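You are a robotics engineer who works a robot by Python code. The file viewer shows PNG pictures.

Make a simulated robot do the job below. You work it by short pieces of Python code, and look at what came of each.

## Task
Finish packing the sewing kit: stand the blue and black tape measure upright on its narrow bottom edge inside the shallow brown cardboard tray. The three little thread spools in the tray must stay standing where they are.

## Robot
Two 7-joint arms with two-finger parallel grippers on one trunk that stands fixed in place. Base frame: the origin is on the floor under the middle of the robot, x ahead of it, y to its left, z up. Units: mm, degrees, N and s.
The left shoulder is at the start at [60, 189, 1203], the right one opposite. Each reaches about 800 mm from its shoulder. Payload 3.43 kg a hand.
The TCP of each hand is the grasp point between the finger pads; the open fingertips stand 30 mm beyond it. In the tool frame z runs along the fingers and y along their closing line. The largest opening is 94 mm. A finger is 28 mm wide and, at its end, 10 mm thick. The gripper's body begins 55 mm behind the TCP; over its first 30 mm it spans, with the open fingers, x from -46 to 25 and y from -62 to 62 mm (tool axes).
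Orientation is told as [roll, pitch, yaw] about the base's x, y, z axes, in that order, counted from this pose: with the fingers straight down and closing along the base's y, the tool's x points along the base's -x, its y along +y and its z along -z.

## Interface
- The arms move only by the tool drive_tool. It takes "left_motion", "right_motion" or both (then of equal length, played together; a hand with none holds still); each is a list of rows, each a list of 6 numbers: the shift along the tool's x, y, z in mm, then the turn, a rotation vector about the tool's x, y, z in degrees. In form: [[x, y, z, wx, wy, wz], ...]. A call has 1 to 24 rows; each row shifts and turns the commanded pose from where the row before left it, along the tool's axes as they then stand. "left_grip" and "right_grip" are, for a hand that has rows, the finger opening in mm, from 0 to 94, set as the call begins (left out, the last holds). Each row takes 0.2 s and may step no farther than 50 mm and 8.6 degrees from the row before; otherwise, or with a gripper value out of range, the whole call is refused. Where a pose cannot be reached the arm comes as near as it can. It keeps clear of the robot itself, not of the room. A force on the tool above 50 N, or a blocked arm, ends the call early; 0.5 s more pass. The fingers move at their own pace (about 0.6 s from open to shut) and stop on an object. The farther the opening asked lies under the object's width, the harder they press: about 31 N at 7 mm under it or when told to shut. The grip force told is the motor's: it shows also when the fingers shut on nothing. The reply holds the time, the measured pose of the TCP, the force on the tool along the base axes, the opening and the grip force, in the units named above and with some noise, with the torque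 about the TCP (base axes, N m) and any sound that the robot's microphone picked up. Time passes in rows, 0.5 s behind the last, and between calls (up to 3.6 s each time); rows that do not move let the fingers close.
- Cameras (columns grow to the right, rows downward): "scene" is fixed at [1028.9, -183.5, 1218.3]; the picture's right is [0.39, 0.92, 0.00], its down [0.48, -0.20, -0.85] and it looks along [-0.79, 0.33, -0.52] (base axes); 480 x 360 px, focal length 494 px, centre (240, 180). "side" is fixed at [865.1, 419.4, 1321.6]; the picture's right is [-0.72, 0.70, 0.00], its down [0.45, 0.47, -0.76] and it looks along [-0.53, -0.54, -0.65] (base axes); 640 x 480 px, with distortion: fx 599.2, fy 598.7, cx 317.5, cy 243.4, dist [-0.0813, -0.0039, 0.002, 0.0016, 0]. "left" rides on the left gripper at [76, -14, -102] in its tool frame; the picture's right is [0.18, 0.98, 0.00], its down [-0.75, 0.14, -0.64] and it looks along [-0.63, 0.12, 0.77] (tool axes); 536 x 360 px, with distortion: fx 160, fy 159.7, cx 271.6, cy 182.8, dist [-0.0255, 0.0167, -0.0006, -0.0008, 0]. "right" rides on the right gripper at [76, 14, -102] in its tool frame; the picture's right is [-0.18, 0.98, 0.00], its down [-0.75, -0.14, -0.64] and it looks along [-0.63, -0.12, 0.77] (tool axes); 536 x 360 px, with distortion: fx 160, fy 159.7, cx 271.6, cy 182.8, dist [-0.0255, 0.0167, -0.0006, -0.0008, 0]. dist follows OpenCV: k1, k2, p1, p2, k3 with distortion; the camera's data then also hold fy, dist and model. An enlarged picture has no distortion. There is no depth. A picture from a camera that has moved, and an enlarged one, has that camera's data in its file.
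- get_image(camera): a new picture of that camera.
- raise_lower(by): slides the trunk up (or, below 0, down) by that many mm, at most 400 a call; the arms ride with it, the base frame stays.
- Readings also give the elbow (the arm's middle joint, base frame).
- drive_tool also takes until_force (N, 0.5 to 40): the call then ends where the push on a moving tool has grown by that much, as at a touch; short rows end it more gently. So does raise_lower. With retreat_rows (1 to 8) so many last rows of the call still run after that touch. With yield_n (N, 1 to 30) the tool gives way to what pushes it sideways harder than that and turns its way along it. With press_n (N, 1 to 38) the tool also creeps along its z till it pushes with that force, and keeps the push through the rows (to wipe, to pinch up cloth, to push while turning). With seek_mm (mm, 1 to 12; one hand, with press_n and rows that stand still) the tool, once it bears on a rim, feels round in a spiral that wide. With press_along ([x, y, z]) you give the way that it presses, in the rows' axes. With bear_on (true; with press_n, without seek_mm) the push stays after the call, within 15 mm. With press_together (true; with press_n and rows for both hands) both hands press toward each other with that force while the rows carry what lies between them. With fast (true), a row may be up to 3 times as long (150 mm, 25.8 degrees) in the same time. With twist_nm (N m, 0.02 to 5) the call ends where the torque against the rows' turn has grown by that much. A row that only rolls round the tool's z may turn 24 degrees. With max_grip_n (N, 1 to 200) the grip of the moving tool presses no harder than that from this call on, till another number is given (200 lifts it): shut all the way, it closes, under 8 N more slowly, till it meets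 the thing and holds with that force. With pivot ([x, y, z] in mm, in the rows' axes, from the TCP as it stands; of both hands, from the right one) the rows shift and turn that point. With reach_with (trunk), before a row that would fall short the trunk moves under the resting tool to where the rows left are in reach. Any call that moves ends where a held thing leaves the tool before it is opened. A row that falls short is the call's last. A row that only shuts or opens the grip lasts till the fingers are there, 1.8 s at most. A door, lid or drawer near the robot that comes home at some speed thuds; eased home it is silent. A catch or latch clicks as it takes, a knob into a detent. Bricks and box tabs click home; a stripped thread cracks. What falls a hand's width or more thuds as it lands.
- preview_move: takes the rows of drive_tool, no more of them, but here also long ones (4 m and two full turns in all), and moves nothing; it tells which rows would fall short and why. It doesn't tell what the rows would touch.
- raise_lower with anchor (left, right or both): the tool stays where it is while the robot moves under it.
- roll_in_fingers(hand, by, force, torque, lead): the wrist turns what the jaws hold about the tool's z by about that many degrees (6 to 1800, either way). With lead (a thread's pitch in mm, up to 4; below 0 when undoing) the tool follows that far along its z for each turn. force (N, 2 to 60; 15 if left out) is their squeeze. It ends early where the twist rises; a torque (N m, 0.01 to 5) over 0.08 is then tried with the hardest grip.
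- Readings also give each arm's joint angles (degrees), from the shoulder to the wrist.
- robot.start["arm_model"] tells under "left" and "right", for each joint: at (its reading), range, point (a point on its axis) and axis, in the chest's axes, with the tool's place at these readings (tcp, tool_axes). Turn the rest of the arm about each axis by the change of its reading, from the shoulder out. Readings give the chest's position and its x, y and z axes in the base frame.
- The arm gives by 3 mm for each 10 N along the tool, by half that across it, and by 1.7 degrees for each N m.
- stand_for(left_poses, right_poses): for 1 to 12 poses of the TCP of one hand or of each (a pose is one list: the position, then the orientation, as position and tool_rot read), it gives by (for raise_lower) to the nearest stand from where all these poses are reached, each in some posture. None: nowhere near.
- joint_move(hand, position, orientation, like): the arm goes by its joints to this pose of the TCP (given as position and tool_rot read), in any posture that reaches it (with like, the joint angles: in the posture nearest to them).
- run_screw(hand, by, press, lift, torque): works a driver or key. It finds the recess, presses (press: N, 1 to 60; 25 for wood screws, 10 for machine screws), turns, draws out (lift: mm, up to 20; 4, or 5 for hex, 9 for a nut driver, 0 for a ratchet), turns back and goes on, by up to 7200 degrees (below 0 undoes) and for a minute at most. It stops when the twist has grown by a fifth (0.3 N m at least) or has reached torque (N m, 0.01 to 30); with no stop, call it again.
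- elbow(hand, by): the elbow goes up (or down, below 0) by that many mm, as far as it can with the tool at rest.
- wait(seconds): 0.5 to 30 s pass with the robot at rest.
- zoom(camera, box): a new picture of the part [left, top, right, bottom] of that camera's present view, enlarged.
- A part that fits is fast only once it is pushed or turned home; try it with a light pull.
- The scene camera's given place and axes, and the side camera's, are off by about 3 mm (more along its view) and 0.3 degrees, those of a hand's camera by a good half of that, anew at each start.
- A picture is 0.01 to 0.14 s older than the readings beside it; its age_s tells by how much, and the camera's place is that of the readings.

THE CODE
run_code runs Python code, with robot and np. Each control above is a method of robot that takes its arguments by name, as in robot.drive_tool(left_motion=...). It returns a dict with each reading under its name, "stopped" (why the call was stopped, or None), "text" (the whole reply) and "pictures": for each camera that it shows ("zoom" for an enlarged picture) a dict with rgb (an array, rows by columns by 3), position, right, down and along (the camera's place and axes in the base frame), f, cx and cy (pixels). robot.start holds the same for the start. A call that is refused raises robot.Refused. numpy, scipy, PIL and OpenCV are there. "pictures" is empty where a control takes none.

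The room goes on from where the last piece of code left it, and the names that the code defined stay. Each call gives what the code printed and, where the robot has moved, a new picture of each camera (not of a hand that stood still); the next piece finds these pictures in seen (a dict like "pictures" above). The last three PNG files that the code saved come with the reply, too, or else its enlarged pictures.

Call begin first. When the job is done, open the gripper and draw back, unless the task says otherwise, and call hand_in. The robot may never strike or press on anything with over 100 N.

Request:
begin()

```text
The code runs in /workdir/runs/start0.
time: 0.0
left_position: [446.6, 209.9, 958.5]
left_tool_rot: [0.0, 0.1, 0.0]
left_ft_force: [0.1, -0.4, 0.3]
left_torque: [0.0, -0.03, -0.03]
left_finger_gap: 94.1
left_grip_force: 0.0
left_joint angles: [3.2, 32.7, 24.4, 97.4, 0.0, 25.6, -3.2]
left_elbow: [298.8, 203.3, 1393.6]
right_position: [402.0, -95.7, 1005.2]
right_tool_rot: [0.1, 0.2, -0.1]
right_ft_force: [0.5, 0.2, 0.7]
right_torque: [0.0, 0.04, 0.0]
right_finger_gap: 94.1
right_grip_force: 0.0
right_joint angles: [-15.2, 19.7, 28.1, 104.0, 0.0, 28.2, 15.2]
right_elbow: [246.4, -137.4, 1435.1]
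trunk travel left (down, up): [-775.0, 215.0]
chest position: [2.2, 0.1, 1202.9]
chest axes: [[1.0, -0.0002, -0.0018], [0.0002, 1.0, -0.0003], [0.0018, 0.0003, 1.0]]
at 0 s; pictures: scene, right, left, side
```

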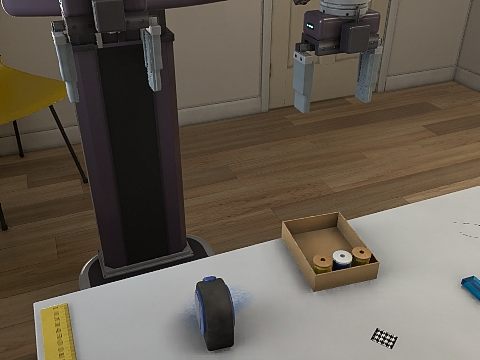

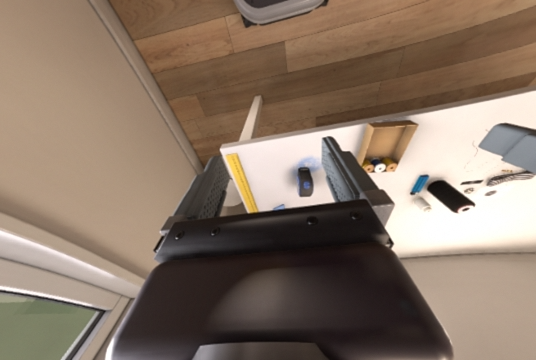

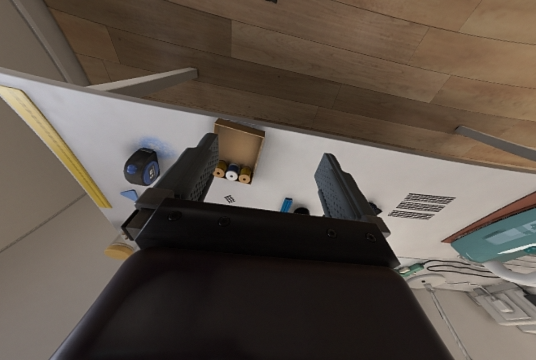

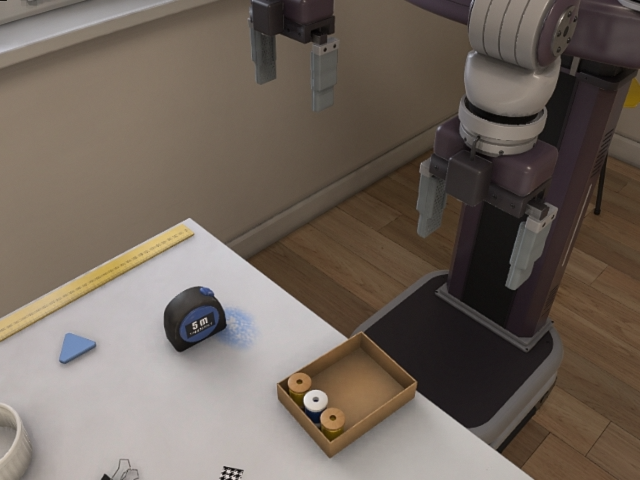

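```python
from PIL import Image
print(robot.start.keys())
for k,p in robot.start['pictures'].items():
    print(k,{a:b for a,b in p.items() if a!='rgb'})
print(robot.start['arm_model'])
def save(p,n): Image.fromarray(p['rgb']).save(n)
z1=robot.zoom(camera='side',box=[140,260,270,370])['pictures']['zoom']; save(z1,'z1.png')
z2=robot.zoom(camera='side',box=[265,325,430,465])['pictures']['zoom']; save(z2,'z2.png')
z3=robot.zoom(camera='scene',box=[170,265,275,360])['pictures']['zoom']; save(z3,'z3.png')
for z in (z1,z2,z3): print(z['rgb'].shape,{a:b for a,b in z.items() if a!='rgb'})
```

```text
dict_keys(['stopped', 'text', 'time', 'left_position', 'left_tool_rot', 'left_ft_force', 'left_torque', 'left_finger_gap', 'left_grip_force', 'left_joint angles', 'left_elbow', 'right_position', 'right_tool_rot', 'right_ft_force', 'right_torque', 'right_finger_gap', 'right_grip_force', 'right_joint angles', 'right_elbow', 'trunk travel left (down, up)', 'chest position', 'chest axes', 'pictures', 'arm_model'])
scene {'position': array([1028.9, -183.5, 1218.3]), 'right': array([0.3854, 0.9228, 0.    ]), 'down': array([ 0.4832, -0.2018, -0.852 ]), 'along': array([-0.7861,  0.3283, -0.5236]), 'f': 494.5, 'cx': 240.0, 'cy': 180.0, 'age_s': 0.019}
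right {'position': array([ 326.6,  -80.2, 1108.6]), 'right': array([0.1841, 0.9829, 0.    ]), 'down': array([ 0.7547, -0.1413,  0.6408]), 'along': array([ 0.6298, -0.118 , -0.7677]), 'f': 160.0, 'cx': 271.6, 'cy': 182.8, 'fy': 159.7, 'dist': array([-0.0255,  0.0167, -0.0006, -0.0008,  0.    ]), 'model': 'radial', 'age_s': 0.048}
left {'position': array([ 372.3,  195.8, 1060.5]), 'right': array([-0.1835,  0.983 ,  0.0013]), 'down': array([0.7549, 0.1401, 0.6407]), 'along': array([ 0.6296,  0.1185, -0.7678]), 'f': 160.0, 'cx': 271.6, 'cy': 182.8, 'fy': 159.7, 'dist': array([-0.0255,  0.0167, -0.0006, -0.0008,  0.    ]), 'model': 'radial', 'age_s': 0.025}
side {'position': array([ 865.1,  419.4, 1321.6]), 'right': array([-0.7168,  0.6972,  0.    ]), 'down': array([ 0.4548,  0.4676, -0.758 ]), 'along': array([-0.5285, -0.5434, -0.6523]), 'f': 599.2, 'cx': 317.5, 'cy': 243.4, 'fy': 598.7, 'dist': array([-0.0813, -0.0039,  0.002 ,  0.0016,  0.    ]), 'model': 'radial', 'age_s': 0.038}
{'left': {'at': [3.19, 32.7, 24.35, 97.36, 0.01, 25.55, -3.21], 'range': [[-129.0, 129.0], [-18.0, 155.0], [-26.0, 95.0], [2.0, 147.0], [-164.0, 164.0], [-115.0, 55.0], [-172.0, 172.0]], 'point': [[58.0, 188.5, -99.4], [57.9, 188.4, 0.6], [143.2, 193.1, 134.3], [295.0, 201.6, 191.9], [363.7, 205.4, 128.9], [443.3, 209.9, -36.8], [443.5, 209.9, -106.8]], 'axis': [[-0.0018, -0.0003, 1.0], [-0.0556, 0.9985, 0.0002], [-0.0556, 0.9985, 0.0002], [-0.0556, 0.9985, 0.0002], [-0.4329, -0.0243, 0.9011], [-0.0557, 0.9984, 0.0002], [-0.0025, -0.0003, 1.0]], 'slides': [False, False, False, False, False, False, False], 'tcp': [443.8, 210.0, -241.8], 'tool_axes': [[-1.0, 0.0003, -0.0025], [0.0003, 1.0, 0.0003], [0.0025, 0.0003, -1.0]]}, 'right': {'at': [-15.23, 19.66, 28.08, 103.98, -0.02, 28.24, 15.25], 'range':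 [[-129.0, 129.0], [-18.0, 155.0], [-26.0, 95.0], [2.0, 147.0], [-164.0, 164.0], [-115.0, 55.0], [-172.0, 172.0]], 'point': [[58.0, -189.2, -99.6], [57.9, -189.2, 0.4], [109.1, -175.3, 150.0], [244.8, -138.3, 231.4], [314.0, -119.5, 171.7], [398.3, -96.5, 9.9], [398.5, -96.5, -60.1]], 'axis': [[0.0018, 0.0003, -1.0], [-0.2627, 0.9649, -0.0001], [-0.2627, 0.9649, -0.0001], [-0.2627, 0.9649, -0.0001], [0.4587, 0.1247, -0.8798], [-0.263, 0.9648, -0.0003], [0.0025, 0.0003, -1.0]], 'slides': [False, False, False, False, False, False, False], 'tcp': [398.9, -96.5, -195.1], 'tool_axes': [[-1.0, 0.0, -0.0025], [0.0, 1.0, 0.0003], [0.0025, 0.0003, -1.0]]}}
(480, 640, 3) {'position': array([ 865.1,  419.4, 1321.6]), 'right': array([-0.7168,  0.6972,  0.    ]), 'down': array([ 0.4548,  0.4676, -0.758 ]), 'along': array([-0.5285, -0.5434, -0.6523]), 'f': 2581.3, 'cx': 809.3, 'cy': -71.5, 'age_s': 0.038}
(480, 640, 3) {'position': array([ 865.1,  419.4, 1321.6]), 'right': array([-0.7168,  0.6972,  0.    ]), 'down': array([ 0.4548,  0.4676, -0.758 ]), 'along': array([-0.5285, -0.5434, -0.6523]), 'f': 2016.4, 'cx': 218.1, 'cy': -275.1, 'age_s': 0.038}
(360, 480, 3) {'position': array([1028.9, -183.5, 1218.3]), 'right': array([0.3854, 0.9228, 0.    ]), 'down': array([ 0.4832, -0.2018, -0.852 ]), 'along': array([-0.7861,  0.3283, -0.5236]), 'f': 1874.1, 'cx': 306.3, 'cy': -322.1, 'age_s': 0.019}
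at 0 s; pictures: z1.png, z2.png, z3.png
```

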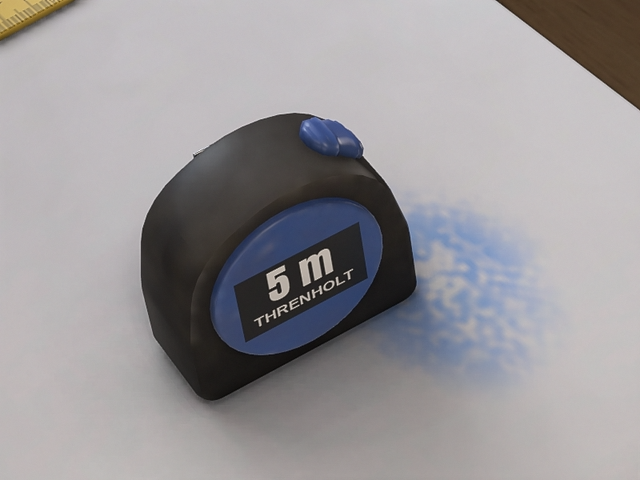

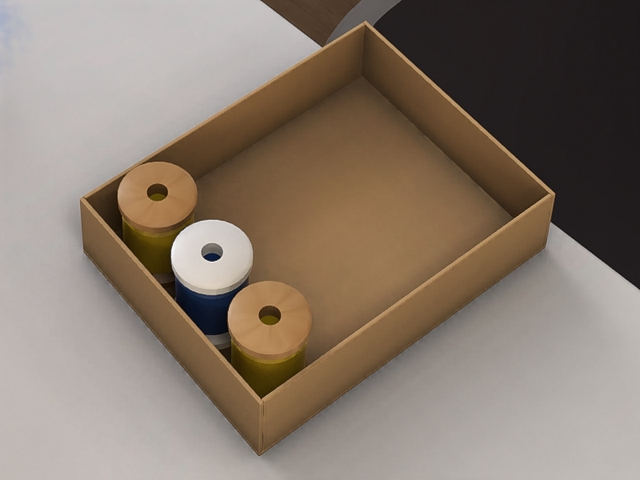

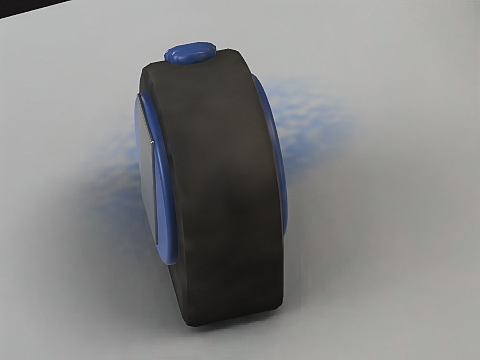

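```python
z4=robot.zoom(camera='scene',box=[270,200,390,300])['pictures']['zoom']; save(z4,'z4.png')
z5=robot.zoom(camera='right',box=[275,145,345,210])['pictures']['zoom']; save(z5,'z5.png')
z6=robot.zoom(camera='left',box=[110,110,280,210])['pictures']['zoom']; save(z6,'z6.png')
for z in (z4,z5,z6): print(z['rgb'].shape,{a:b for a,b in z.items() if a!='rgb'})
```

```text
(360, 480, 3) {'position': array([1028.9, -183.5, 1218.3]), 'right': array([0.3854, 0.9228, 0.    ]), 'down': array([ 0.4832, -0.2018, -0.852 ]), 'along': array([-0.7861,  0.3283, -0.5236]), 'f': 1780.4, 'cx': -84.0, 'cy': -72.0, 'age_s': 0.019}
(357, 536, 3) {'position': array([ 326.6,  -80.2, 1108.6]), 'right': array([0.1841, 0.9829, 0.    ]), 'down': array([ 0.7547, -0.1413,  0.6408]), 'along': array([ 0.6298, -0.118 , -0.7677]), 'f': 872.5, 'cx': 57.2, 'cy': 207.8, 'age_s': 0.048}
(357, 536, 3) {'position': array([ 372.3,  195.8, 1060.5]), 'right': array([-0.1835,  0.983 ,  0.0013]), 'down': array([0.7549, 0.1401, 0.6407]), 'along': array([ 0.6296,  0.1185, -0.7678]), 'f': 501.3, 'cx': 509.3, 'cy': 250.4, 'age_s': 0.025}
at 0 s; pictures: z4.png, z5.png, z6.png
```

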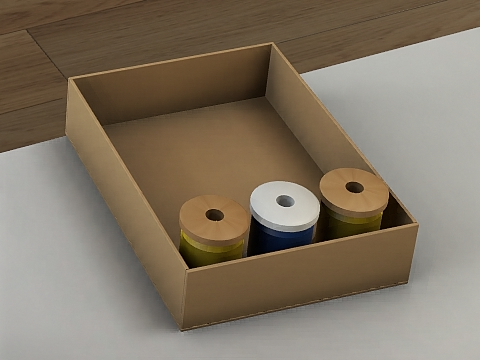

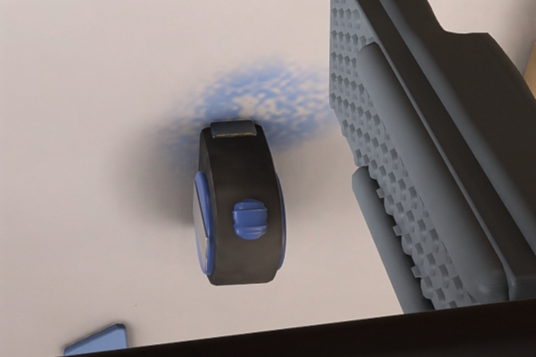

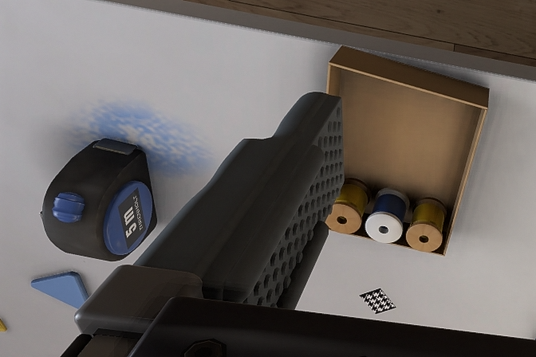

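```python
import cv2
def ray(p,uv):
    u,v=uv
    if 'dist' in p and p.get('dist') is not None:
        K=np.array([[p['f'],0,p['cx']],[0,p.get('fy',p['f']),p['cy']],[0,0,1]])
        x,y=cv2.undistortPoints(np.array([[[u,v]]],float),K,np.array(p['dist']))[0,0]
    else:
        x,y=(u-p['cx'])/p['f'],(v-p['cy'])/p['f']
    d=p['along']+x*p['right']+y*p['down']
    return np.array(p['position'],float),d/np.linalg.norm(d)
def tri(*obs):
    A=np.zeros((3,3));b=np.zeros(3);R=[ray(p,uv) for p,uv in obs]
    for o,d in R:
        M=np.eye(3)-np.outer(d,d);A+=M;b+=M@o
    X=np.linalg.solve(A,b)
    return X.round(1),[round(float(np.linalg.norm(np.cross(X-o,d))),1) for o,d in R]
def onz(p,uv,z):
    o,d=ray(p,uv);return (o+d*(z-o[2])/d[2]).round(1)
def proj(p,X):
    X=np.array(X,float)-p['position'];c=np.array([X@p['right'],X@p['down'],X@p['along']])
    if p.get('dist') is not None:
        K=np.array([[p['f'],0,p['cx']],[0,p.get('fy',p['f']),p['cy']],[0,0,1]])
        return cv2.projectPoints(c[None],np.zeros(3),np.zeros(3),K,np.array(p['dist']))[0][0,0]
    return np.array([p['cx']+p['f']*c[0]/c[2],p['cy']+p['f']*c[1]/c[2]])
print('A',tri((z2,(365,22)),(z4,(68,78)),(z6,(328,62))))
print('B',tri((z2,(555,194)),(z4,(273,43)),(z6,(488,108))))
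print('C',tri((z2,(261,400)),(z4,(418,224)),(z6,(445,255))))
print('D',tri((z2,(81,198)),(z4,(187,270))))
print('Cb',tri((z2,(260,455)),(z4,(408,283))))
print('Db',tri((z2,(84,251)),(z4,(182,331))))
print('s1',tri((z2,(157,192)),(z4,(214,215)),(z6,(342,220))))
print('s2',tri((z2,(211,252)),(z4,(285,201)),(z6,(384,230))))
print('s3',tri((z2,(269,315)),(z4,(354,187)),(z6,(424,239))))
print('button',tri((z1,(332,133)),(z3,(191,50)),(z5,(250,218)),(z6,(67,206))))
print('tape far +y bottom',tri((z1,(211,400)),(z3,(282,308))))
```

```text
A (array([491.7, 111.6, 768. ]), [1.0, 1.2, 0.2])
B (array([502.2, 206.6, 767.9]), [0.4, 1.0, 0.7])
C (array([625.4, 192.5, 768.2]), [0.6, 0.8, 0.9])
D (array([615.1,  98. , 768.4]), [1.3, 1.3])
Cb (array([625.9, 192.6, 738. ]), [0.7, 0.7])
Db (array([615.7,  98. , 738.7]), [1.0, 1.0])
s1 (array([599.5, 118.3, 775.9]), [0.9, 1.3, 0.7])
s2 (array([603. , 147.4, 776. ]), [0.9, 1.4, 0.8])
s3 (array([606. , 176.3, 776. ]), [0.9, 1.3, 0.7])
button (array([600.8, -43.2, 801.7]), [2.0, 1.5, 2.4, 1.0])
tape far +y bottom (array([658.9, -36.7, 740.2]), [0.9, 0.9])
at 0 s; pictures: none, as the robot has not moved
```

```python
for n,p,uv in [('side far+y',z1,(211,400)),('side near+y',z1,(413,295)),('side far -y',z1,(155,340)),('scene far-y',z3,(187,326)),('scene far+y',z3,(282,309)),('right near -y',z5,(203,126)),('right near +y',z5,(260,122)),('left near -y',z6,(95,141)),('left near+y',z6,(143,150))]:
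    print(n,onz(p,uv,739),onz(p,uv,743))
print(robot.stand_for(right_poses=[[620,-45,775,0,0,-15],[545,152,778,0,0,-6],[545,152,900,0,0,-6]]))
print(robot.stand_for(left_poses=[[620,-45,775,0,0,-15],[545,152,778,0,0,-6],[545,152,900,0,0,-6]]))
```

```text
side far+y [659.3 -37.1 739. ] [660.7 -34.  743. ]
side near+y [593.8 -28.4 739. ] [595.7 -25.3 743. ]
side far -y [658.4 -67.1 739. ] [659.8 -63.7 743. ]
scene far-y [651.9 -66.5 739. ] [655.1 -67.5 743. ]
scene far+y [657.3 -36.6 739. ] [660.4 -37.8 743. ]
right near -y [589.9 -53.6 739. ] [587.1 -53.9 743. ]
right near +y [592.8 -24.9 739. ] [589.9 -25.5 743. ]
left near -y [590.4 -60.5 739. ] [587.7 -57.3 743. ]
left near+y [591.8 -29.2 739. ] [589.1 -26.4 743. ]
{'stopped': None, 'text': 'by: None', 'by': None, 'pictures': {}}
{'stopped': None, 'text': 'by: None', 'by': None, 'pictures': {}}
at 0 s; pictures: scene, side
```

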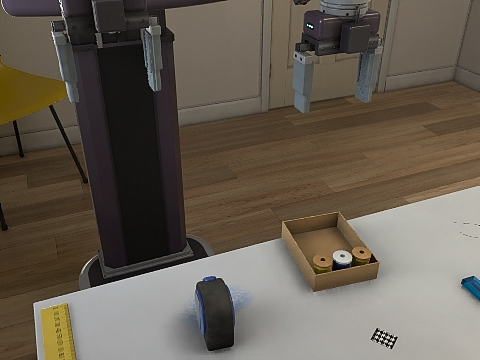

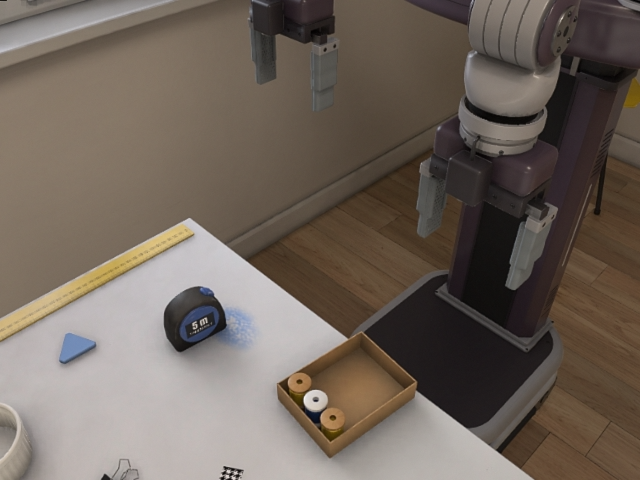

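```python
for pit in (-10,-15,-20,-25,-30):
    P=[[625,-47,782,0,pit,-7],[610,-45,850,0,pit,-7],[543,153,784,0,pit,-6],[543,153,860,0,pit,-6]]
    print(pit,'R',robot.stand_for(right_poses=P)['text'],'L',robot.stand_for(left_poses=P)['text'])
```

```text
-10 R by: None L by: None
-15 R by: None L by: -200.0
-20 R by: None L by: -200.0
-25 R by: None L by: -200.0
-30 R by: None L by: -200.0
at 0 s; pictures: scene, side
```

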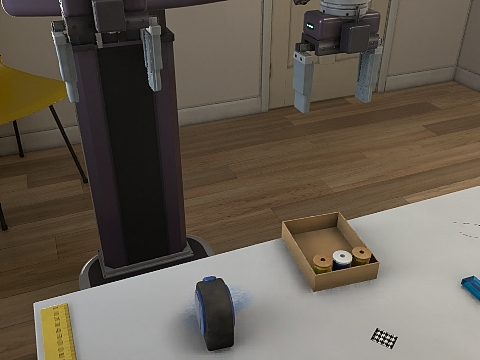

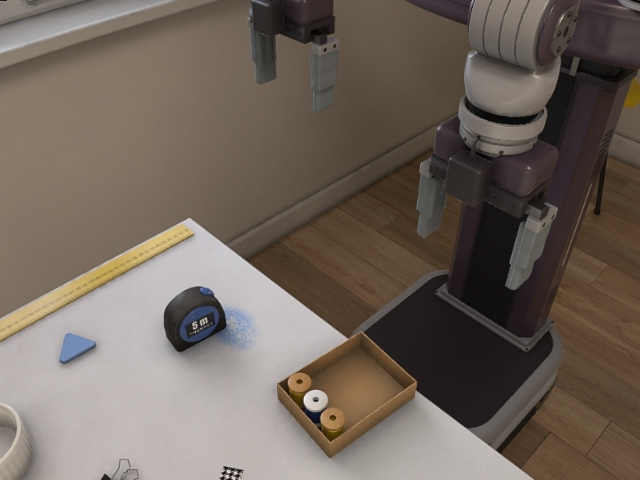

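```python
from scipy.spatial.transform import Rotation as Rot
S=robot.start['pictures']
for uv in [(240,258),(330,208),(420,160)]: print('wall foot',onz(S['side'],uv,0))
for uv in [(190,219),(350,338),(530,478)]: print('table edge',onz(S['side'],uv,738))
R0=np.diag([-1.,1,-1])
def Rm(rpy): return Rot.from_euler('xyz',rpy,degrees=True).as_matrix()@R0
state=dict(robot.start)
def upd(r):
    for k,v in r.items():
        if k.startswith(('left_','right_','chest','trunk')): state[k]=v
    return r
def rows_to(h,pos,rpy,step=25,astep=5,start=None):
    p0,r0=start if start else (state[h+'_position'],state[h+'_tool_rot'])
    p0=np.array(p0,float);Ra=Rm(r0);Rb=Rm(rpy);pos=np.array(pos,float)
    rv=Rot.from_matrix(Ra.T@Rb).as_rotvec()
    n=int(max(1,np.ceil(np.linalg.norm(pos-p0)/step),np.ceil(np.degrees(np.linalg.norm(rv))/astep)))
    rows=[];R=Ra
    for i in range(n):
        rows.append(list(R.T@((pos-p0)/n))+list(np.degrees(rv)/n));R=R@Rot.from_rotvec(rv/n).as_matrix()
    return [[float(x) for x in r] for r in rows]
def brief(r,h='left'):
    print('stopped',r['stopped'],'|',*[f"{k}={r.get(h+'_'+k)}" for k in ('position','tool_rot','ft_force','torque','finger_gap','grip_force','joint angles')])
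    for l in r['text'].split('\n'):
        if 'sound' in l.lower() or 'short' in l.lower(): print(l)
def go(h,pos,rpy,step=25,astep=5,**kw):
    r=upd(robot.drive_tool(**{h+'_motion':rows_to(h,pos,rpy,step,astep)},**kw));brief(r,h);return r
print(robot.preview_move(right_motion=rows_to('right',[330,-260,1100],[0,0,0]))['text'])
print(robot.preview_move(left_motion=rows_to('left',[470,210,1100],[0,-20,-7]))['text'])
```

```text
wall foot [  28.7 -806.8    0. ]
wall foot [-375.8 -791.4    0. ]
wall foot [-865.4 -764.2    0. ]
table edge [ 495.1 -249.2  738. ]
table edge [490.7  93.2 738. ]
table edge [494.9 355.7 738. ]
every row is in reach
every row is in reach
at 0 s; pictures: scene, side
```

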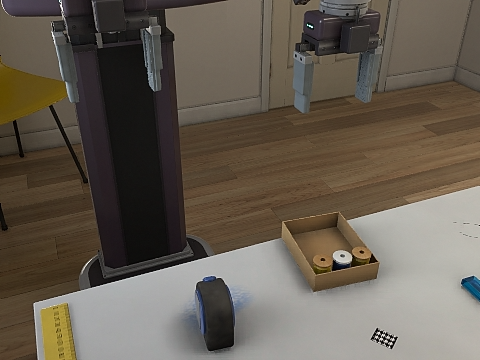

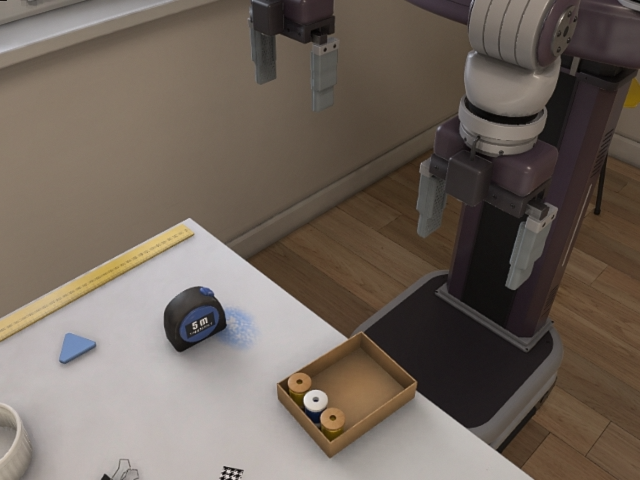

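```python
r=go('right',[360,-270,1100],[0,0,0])
r=go('left',[480,190,1110],[0,-20,-7])
r=upd(robot.raise_lower(by=-200));print(r['text'])
```

```text
stopped None | position=[358.6, -270.2, 1102.3] tool_rot=[0.1, 0.2, -0.1] ft_force=[0.2, 0.2, 0.0] torque=[-0.05, -0.02, 0.01] finger_gap=94.1 grip_force=0.1 joint angles=[15.2, 2.5, 22.7, 114.1, -0.1, 40.6, -15.2]
stopped None | position=[478.2, 191.7, 1110.2] tool_rot=[-0.2, -20.0, -6.9] ft_force=[-0.7, 0.7, -0.9] torque=[0.0, 0.0, -0.02] finger_gap=94.1 grip_force=0.1 joint angles=[2.1, 10.3, 20.2, 106.7, 8.1, 23.2, -15.8]
time: 8.5
left_position: [478.4, 191.8, 911.7]
left_tool_rot: [-0.2, -19.9, -6.8]
left_ft_force: [0.0, -0.6, -0.3]
left_torque: [0.0, -0.04, 0.03]
left_finger_gap: 94.1
left_grip_force: 0.0
left_joint angles: [2.1, 10.2, 20.1, 106.8, 8.0, 23.2, -15.8]
left_elbow: [197.5, 192.2, 1280.2]
right_position: [359.0, -271.3, 902.3]
right_tool_rot: [0.1, 0.2, -0.1]
right_ft_force: [0.9, -0.7, -0.1]
right_torque: [0.0, 0.01, 0.04]
right_finger_gap: 94.1
right_grip_force: 0.0
right_joint angles: [15.2, 2.1, 23.3, 113.7, -0.1, 40.9, -15.2]
right_elbow: [159.6, -217.5, 1289.7]
trunk travel left (down, up): [-575.0, 415.0]
chest position: [1.2, -0.6, 1003.3]
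chest axes: [[1.0, 0.0, -0.0012], [0.0, 1.0, 0.0002], [0.0012, -0.0002, 1.0]]
at 8 s; pictures: scene, right, left, side
```

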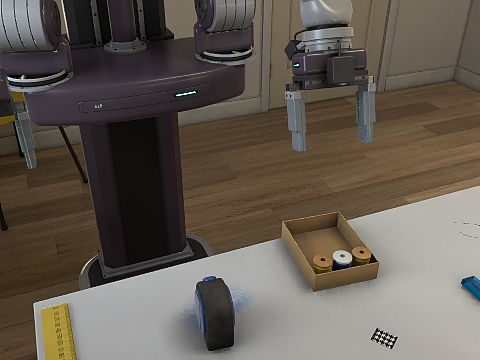

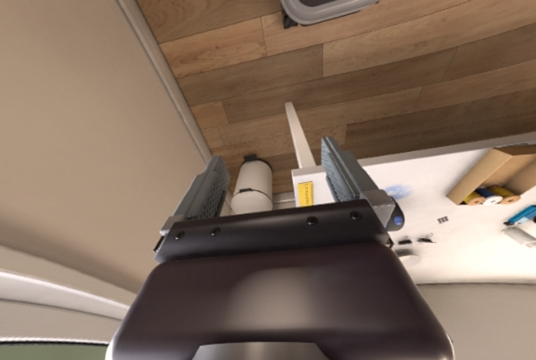

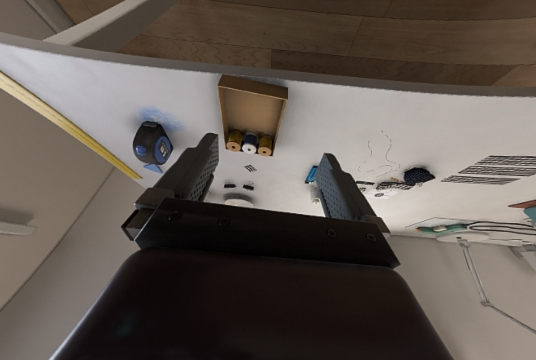

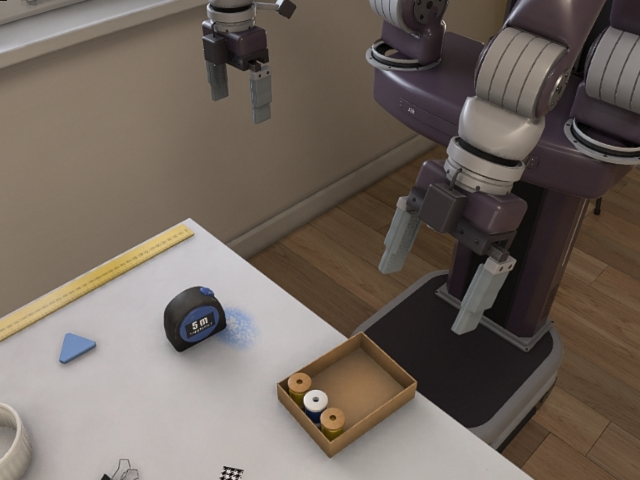

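```python
tgt=[594,-43,870]
print(robot.preview_move(left_motion=rows_to('left',tgt,[0,-20,-7]))['text'])
r=go('left',tgt,[0,-20,-7])
a=robot.zoom(camera='left',box=[190,90,360,210])['pictures']['zoom']; save(a,'a.png')
b=robot.zoom(camera='scene',box=[140,170,300,360])['pictures']['zoom']; save(b,'b.png')
```

```text
every row is in reach
stopped None | position=[594.9, -40.5, 867.7] tool_rot=[0.0, -20.2, -7.3] ft_force=[-0.3, 1.0, 0.5] torque=[-0.02, 0.04, 0.06] finger_gap=94.1 grip_force=0.1 joint angles=[-25.5, 45.6, 9.9, 66.4, -9.8, 39.3, 24.9]
at 12 s; pictures: scene, left, side, a.png, b.png
```

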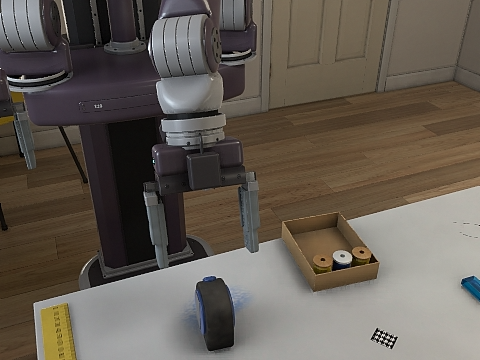

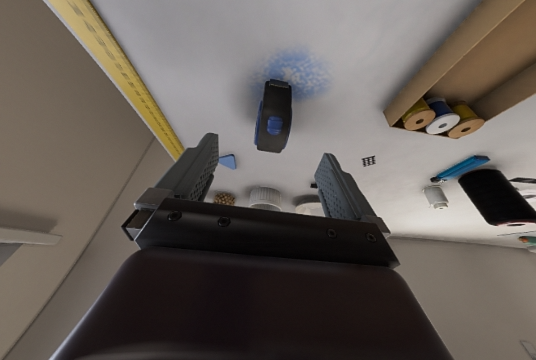

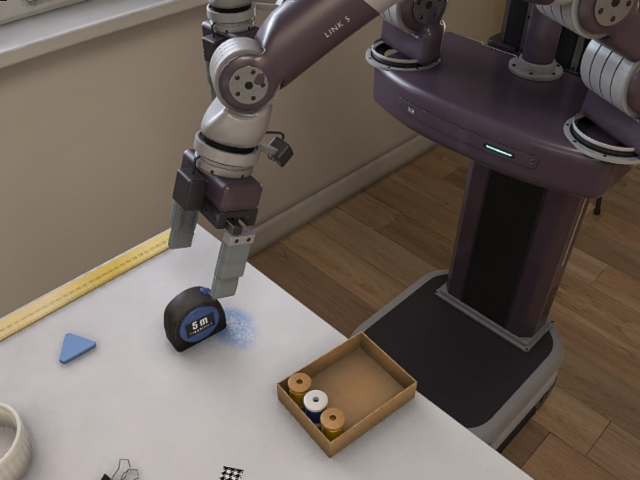

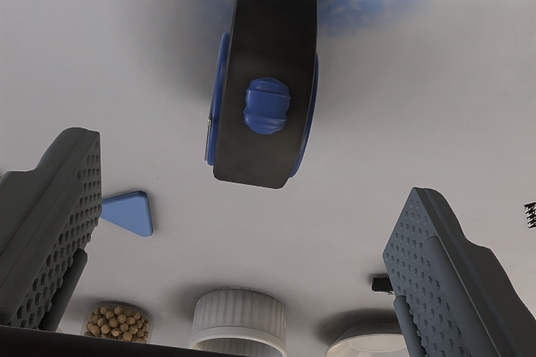

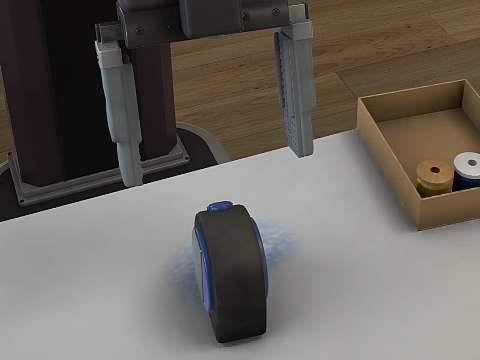

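```python
from PIL import ImageDraw
a=robot.zoom(camera='left',box=[220,65,330,165])['pictures']['zoom']
def overlay(p,c,yaw,L,W,H,name,z0=738):
    im=Image.fromarray(p['rgb']).copy();d=ImageDraw.Draw(im)
    ex=np.array([np.cos(np.radians(yaw)),np.sin(np.radians(yaw)),0]);ey=np.array([-ex[1],ex[0],0]);ez=np.array([0,0,1.])
    c=np.array([c[0],c[1],z0])
    for s in (-1,1):
        pts=[c-ex*L/2+s*ey*W/2,c+ex*L/2+s*ey*W/2]+[c+s*ey*W/2+ex*L/2*np.cos(t)+ez*(H-L/2+L/2*np.sin(t)) for t in np.linspace(0,np.pi,15)]
        pts.append(pts[0]);d.line([tuple(proj(p,q)) for q in pts],fill=(255,0,0))
    for s in (-1,1): d.line([tuple(proj(p,c+s*ex*L/2+t*ey*W/2)) for t in (-1,1)],fill=(0,255,0))
    im.save(name)
for p,n in ((a,'a.png'),(z1,'b.png'),(z3,'c.png')): overlay(p,(624,-47),-7,70,31,70,n)
```

```text
at 12 s; pictures: a.png, b.png, c.png
```

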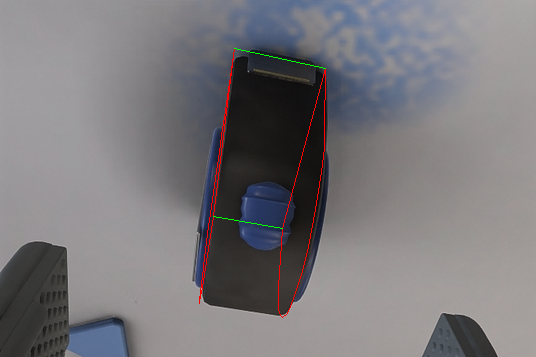

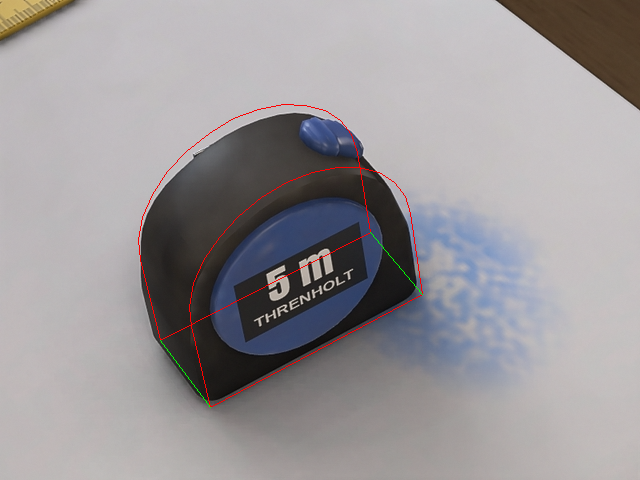

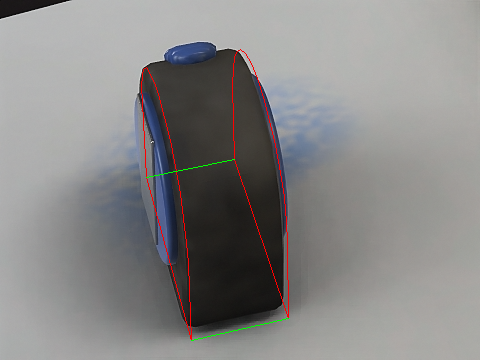

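```python
G=np.array([620,-47.5,783.]);rpy=[0,-20,-7]
zt=Rm(rpy)[:,2]
r=go('left',G-zt*70,rpy,step=12,left_grip=76)
r=go('left',G,rpy,step=10,until_force=5)
a=robot.zoom(camera='side',box=[130,220,290,370])['pictures']['zoom']; save(a,'a.png')
b=robot.zoom(camera='scene',box=[150,230,290,360])['pictures']['zoom']; save(b,'b.png')
```

```text
stopped None | position=[594.9, -44.8, 850.9] tool_rot=[0.2, -19.9, -6.8] ft_force=[0.2, -0.7, -0.1] torque=[0.0, -0.01, 0.01] finger_gap=76.1 grip_force=0.0 joint angles=[-25.9, 48.0, 10.3, 65.0, -10.6, 38.2, 26.4]
stopped None | position=[622.1, -48.7, 781.6] tool_rot=[0.1, -20.0, -7.0] ft_force=[1.0, -0.9, 0.5] torque=[0.03, -0.02, 0.02] finger_gap=76.1 grip_force=0.0 joint angles=[-25.1, 60.9, 9.2, 54.9, -10.5, 36.3, 25.5]
at 16 s; pictures: scene, left, side, a.png, b.png
```

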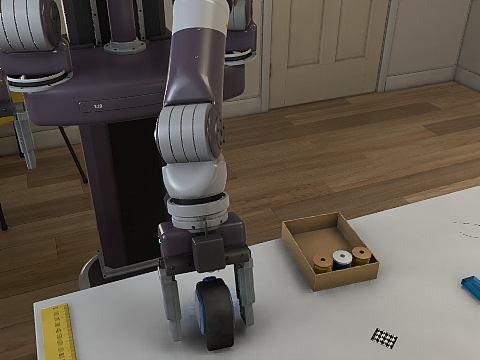

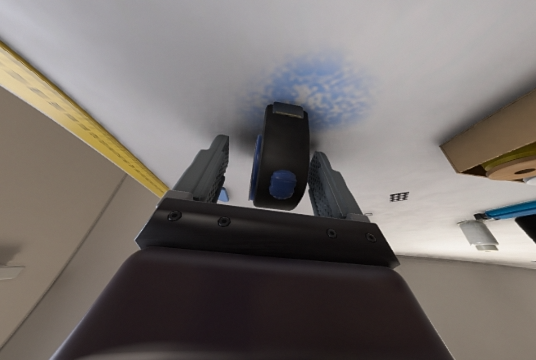

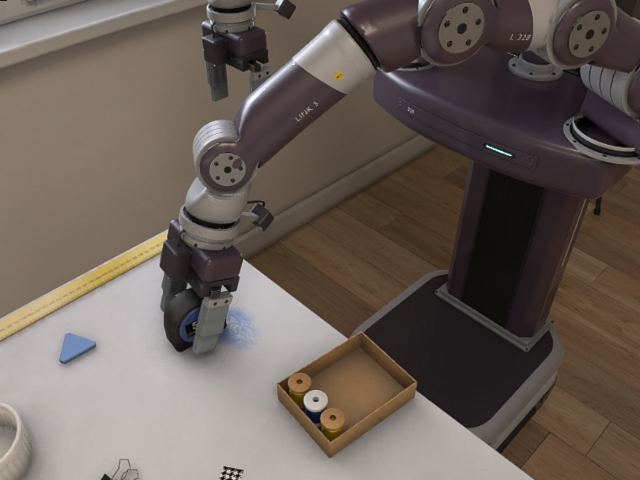

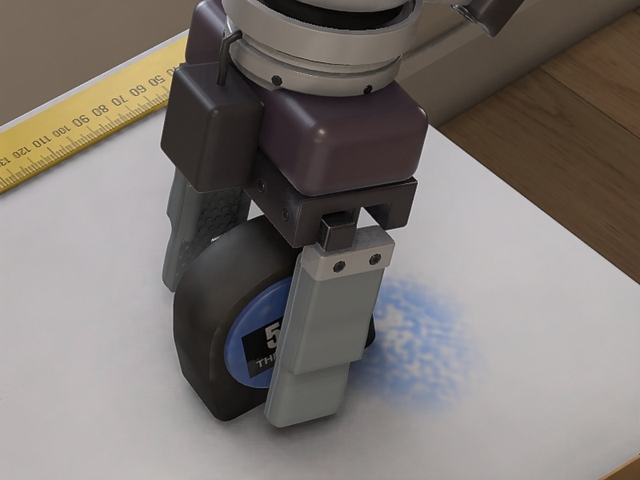

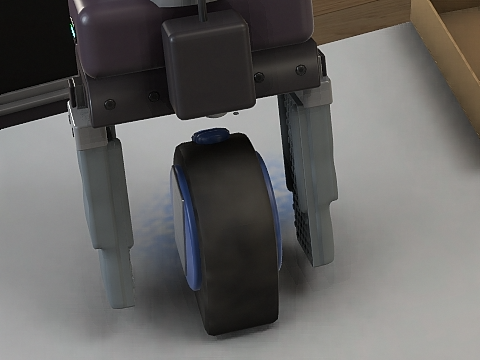

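```python
r=upd(robot.drive_tool(left_motion=[[0,2,-1.5,0,0,0],[0]*6],left_grip=50));brief(r)
r=upd(robot.drive_tool(left_motion=[[0]*6]*8,left_grip=0,max_grip_n=20));brief(r)
grasp=(np.array(r['left_position']),np.array(r['left_tool_rot']))
a=robot.zoom(camera='side',box=[130,220,290,370])['pictures']['zoom']; save(a,'a.png')
b=robot.zoom(camera='scene',box=[150,230,290,360])['pictures']['zoom']; save(b,'b.png')
h0=robot.zoom(camera='left',box=[190,85,360,215])['pictures']['zoom']; save(h0,'c.png')
```

```text
stopped None | position=[621.5, -47.4, 783.3] tool_rot=[0.1, -20.0, -7.1] ft_force=[-0.7, -0.1, -1.1] torque=[0.04, -0.01, 0.01] finger_gap=50.0 grip_force=0.2 joint angles=[-24.9, 60.4, 9.4, 55.4, -10.5, 36.1, 25.3]
stopped None | position=[621.6, -47.6, 783.2] tool_rot=[-0.1, -20.2, -7.0] ft_force=[-1.1, -0.6, 0.0] torque=[-0.09, 0.02, -0.01] finger_gap=36.0 grip_force=18.1 joint angles=[-24.9, 60.3, 9.5, 55.6, -10.4, 35.6, 25.4]
at 19 s; pictures: scene, left, side, a.png, b.png, c.png
```

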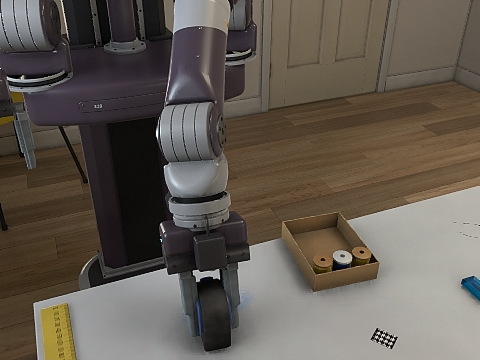

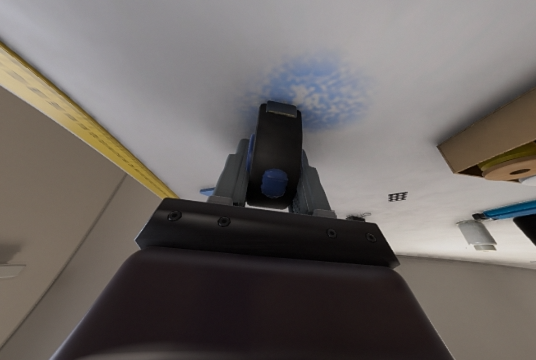

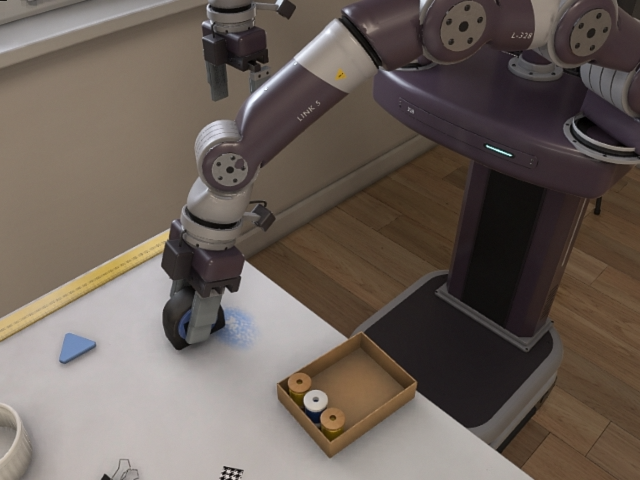

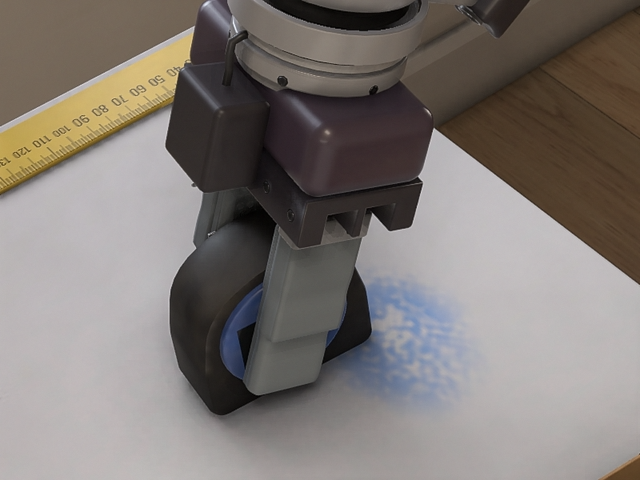

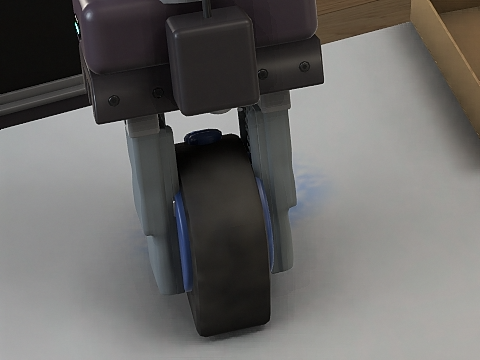

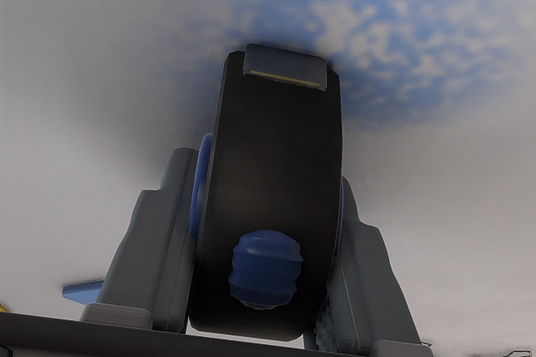

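```python
r=go('left',[621.5,-47.5,860],[0,-20,-7],step=8)
r=upd(robot.wait(seconds=1));brief(r)
h1=robot.zoom(camera='left',box=[190,85,360,215])['pictures']['zoom']; save(h1,'c.png')
```

```text
stopped None | position=[620.7, -48.2, 859.3] tool_rot=[0.2, -19.7, -7.2] ft_force=[0.2, 0.0, -2.4] torque=[0.0, 0.0, -0.02] finger_gap=36.0 grip_force=18.7 joint angles=[-25.0, 53.9, 6.4, 56.4, -8.8, 44.8, 23.2]
stopped None | position=[620.5, -47.9, 859.0] tool_rot=[0.2, -19.7, -7.2] ft_force=[0.6, 0.6, -1.6] torque=[0.01, 0.02, -0.01] finger_gap=36.0 grip_force=18.1 joint angles=[-25.0, 53.9, 6.5, 56.4, -8.8, 44.7, 23.2]
at 23 s; pictures: scene, left, side, c.png
```

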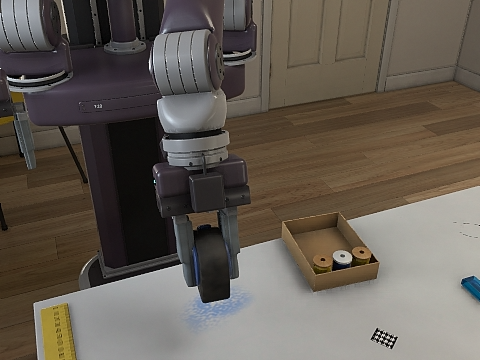

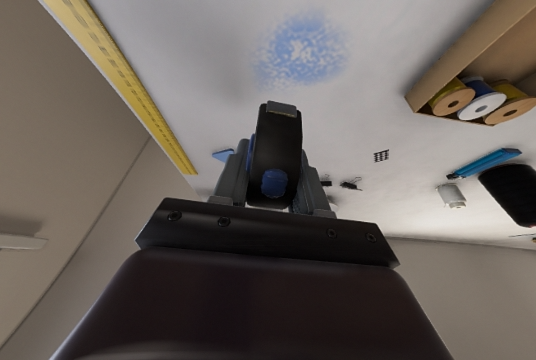

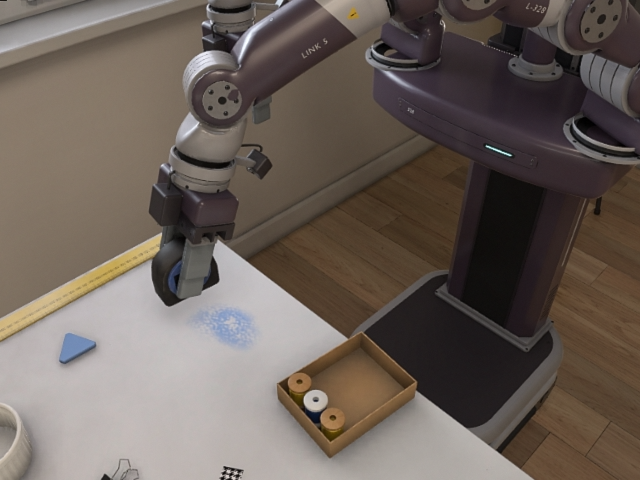

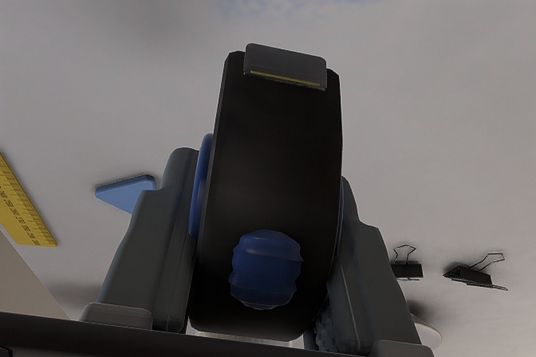

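```python
tgt=[542.5,154,858];rp=[-0.1,-20.2,-6.4]
print(robot.preview_move(left_motion=rows_to('left',tgt,rp,step=15))['text'])
r=go('left',tgt,rp,step=15)
r=go('left',[542.5,154,832],rp,step=8,until_force=3)
a=robot.zoom(camera='side',box=[255,285,445,465])['pictures']['zoom']; save(a,'a.png')
b=robot.zoom(camera='scene',box=[260,170,400,300])['pictures']['zoom']; save(b,'b.png')
c=robot.zoom(camera='left',box=[170,40,390,210])['pictures']['zoom']; save(c,'c.png')
cx,cy=r['left_position'][0]+2,r['left_position'][1]
for p,n in ((a,'a.png'),(b,'b.png'),(c,'c.png')): overlay(p,(cx,cy),-6.4,70,31,67,n,z0=740)
```

```text
every row is in reach
stopped None | position=[542.8, 154.1, 858.1] tool_rot=[0.0, -20.2, -6.4] ft_force=[-1.2, -0.5, -1.6] torque=[-0.02, 0.0, -0.03] finger_gap=36.0 grip_force=18.4 joint angles=[-3.7, 25.1, 21.4, 92.0, 2.6, 21.3, -4.9]
stopped None | position=[542.9, 153.6, 830.9] tool_rot=[0.0, -20.1, -6.4] ft_force=[0.7, 0.8, -2.8] torque=[-0.03, -0.02, -0.01] finger_gap=36.0 grip_force=18.5 joint angles=[-3.8, 27.5, 23.2, 91.6, 3.1, 17.5, -5.4]
at 28 s; pictures: scene, left, side, a.png, b.png, c.png
```

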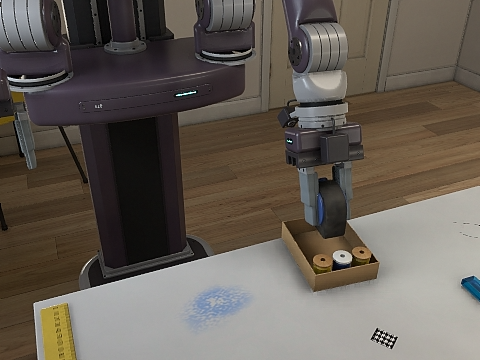

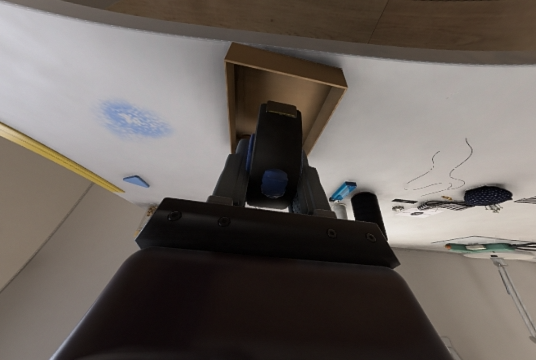

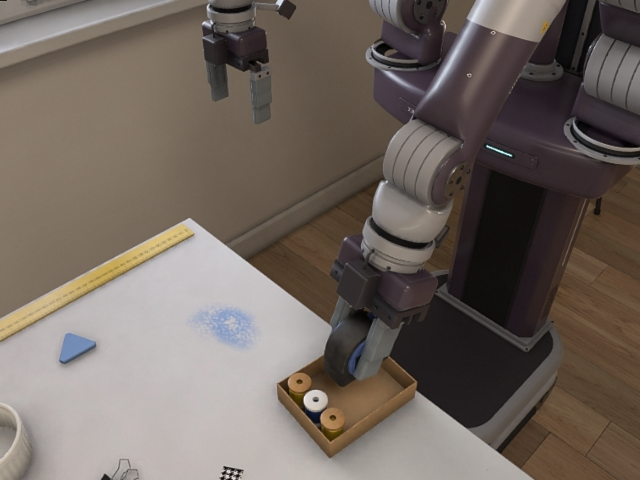

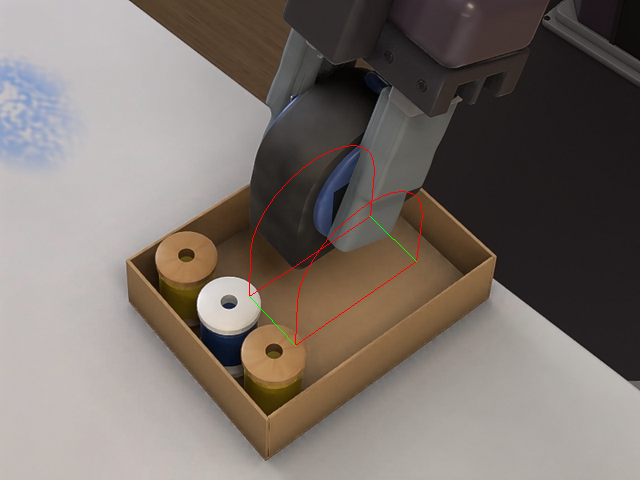

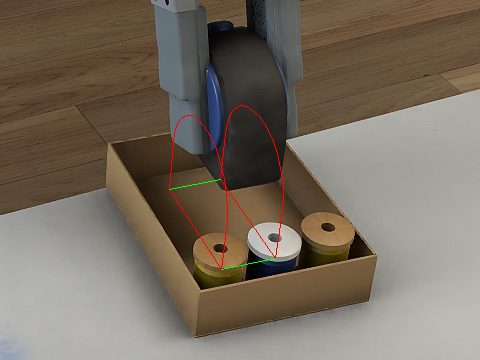

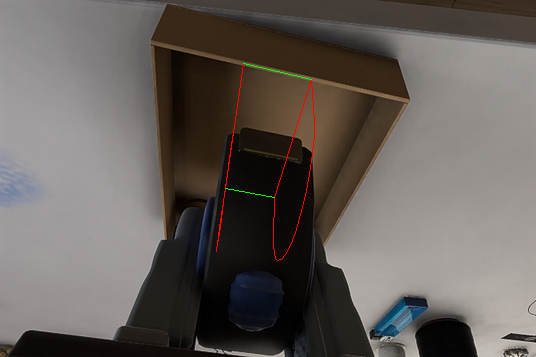

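```python
r=go('left',[542.7,154,794],rp,step=4,until_force=3)
a=robot.zoom(camera='side',box=[255,285,445,465])['pictures']['zoom']; save(a,'a.png')
b=robot.zoom(camera='scene',box=[260,170,400,300])['pictures']['zoom']; save(b,'b.png')
c=robot.zoom(camera='left',box=[170,40,390,210])['pictures']['zoom']; save(c,'c.png')
```

```text
stopped None | position=[541.2, 153.7, 794.2] tool_rot=[-0.2, -20.5, -6.3] ft_force=[0.4, 0.4, -3.1] torque=[0.0, 0.01, -0.01] finger_gap=36.0 grip_force=18.1 joint angles=[-3.7, 31.1, 25.7, 90.5, 5.1, 12.1, -7.5]
at 31 s; pictures: scene, left, side, a.png, b.png, c.png
```

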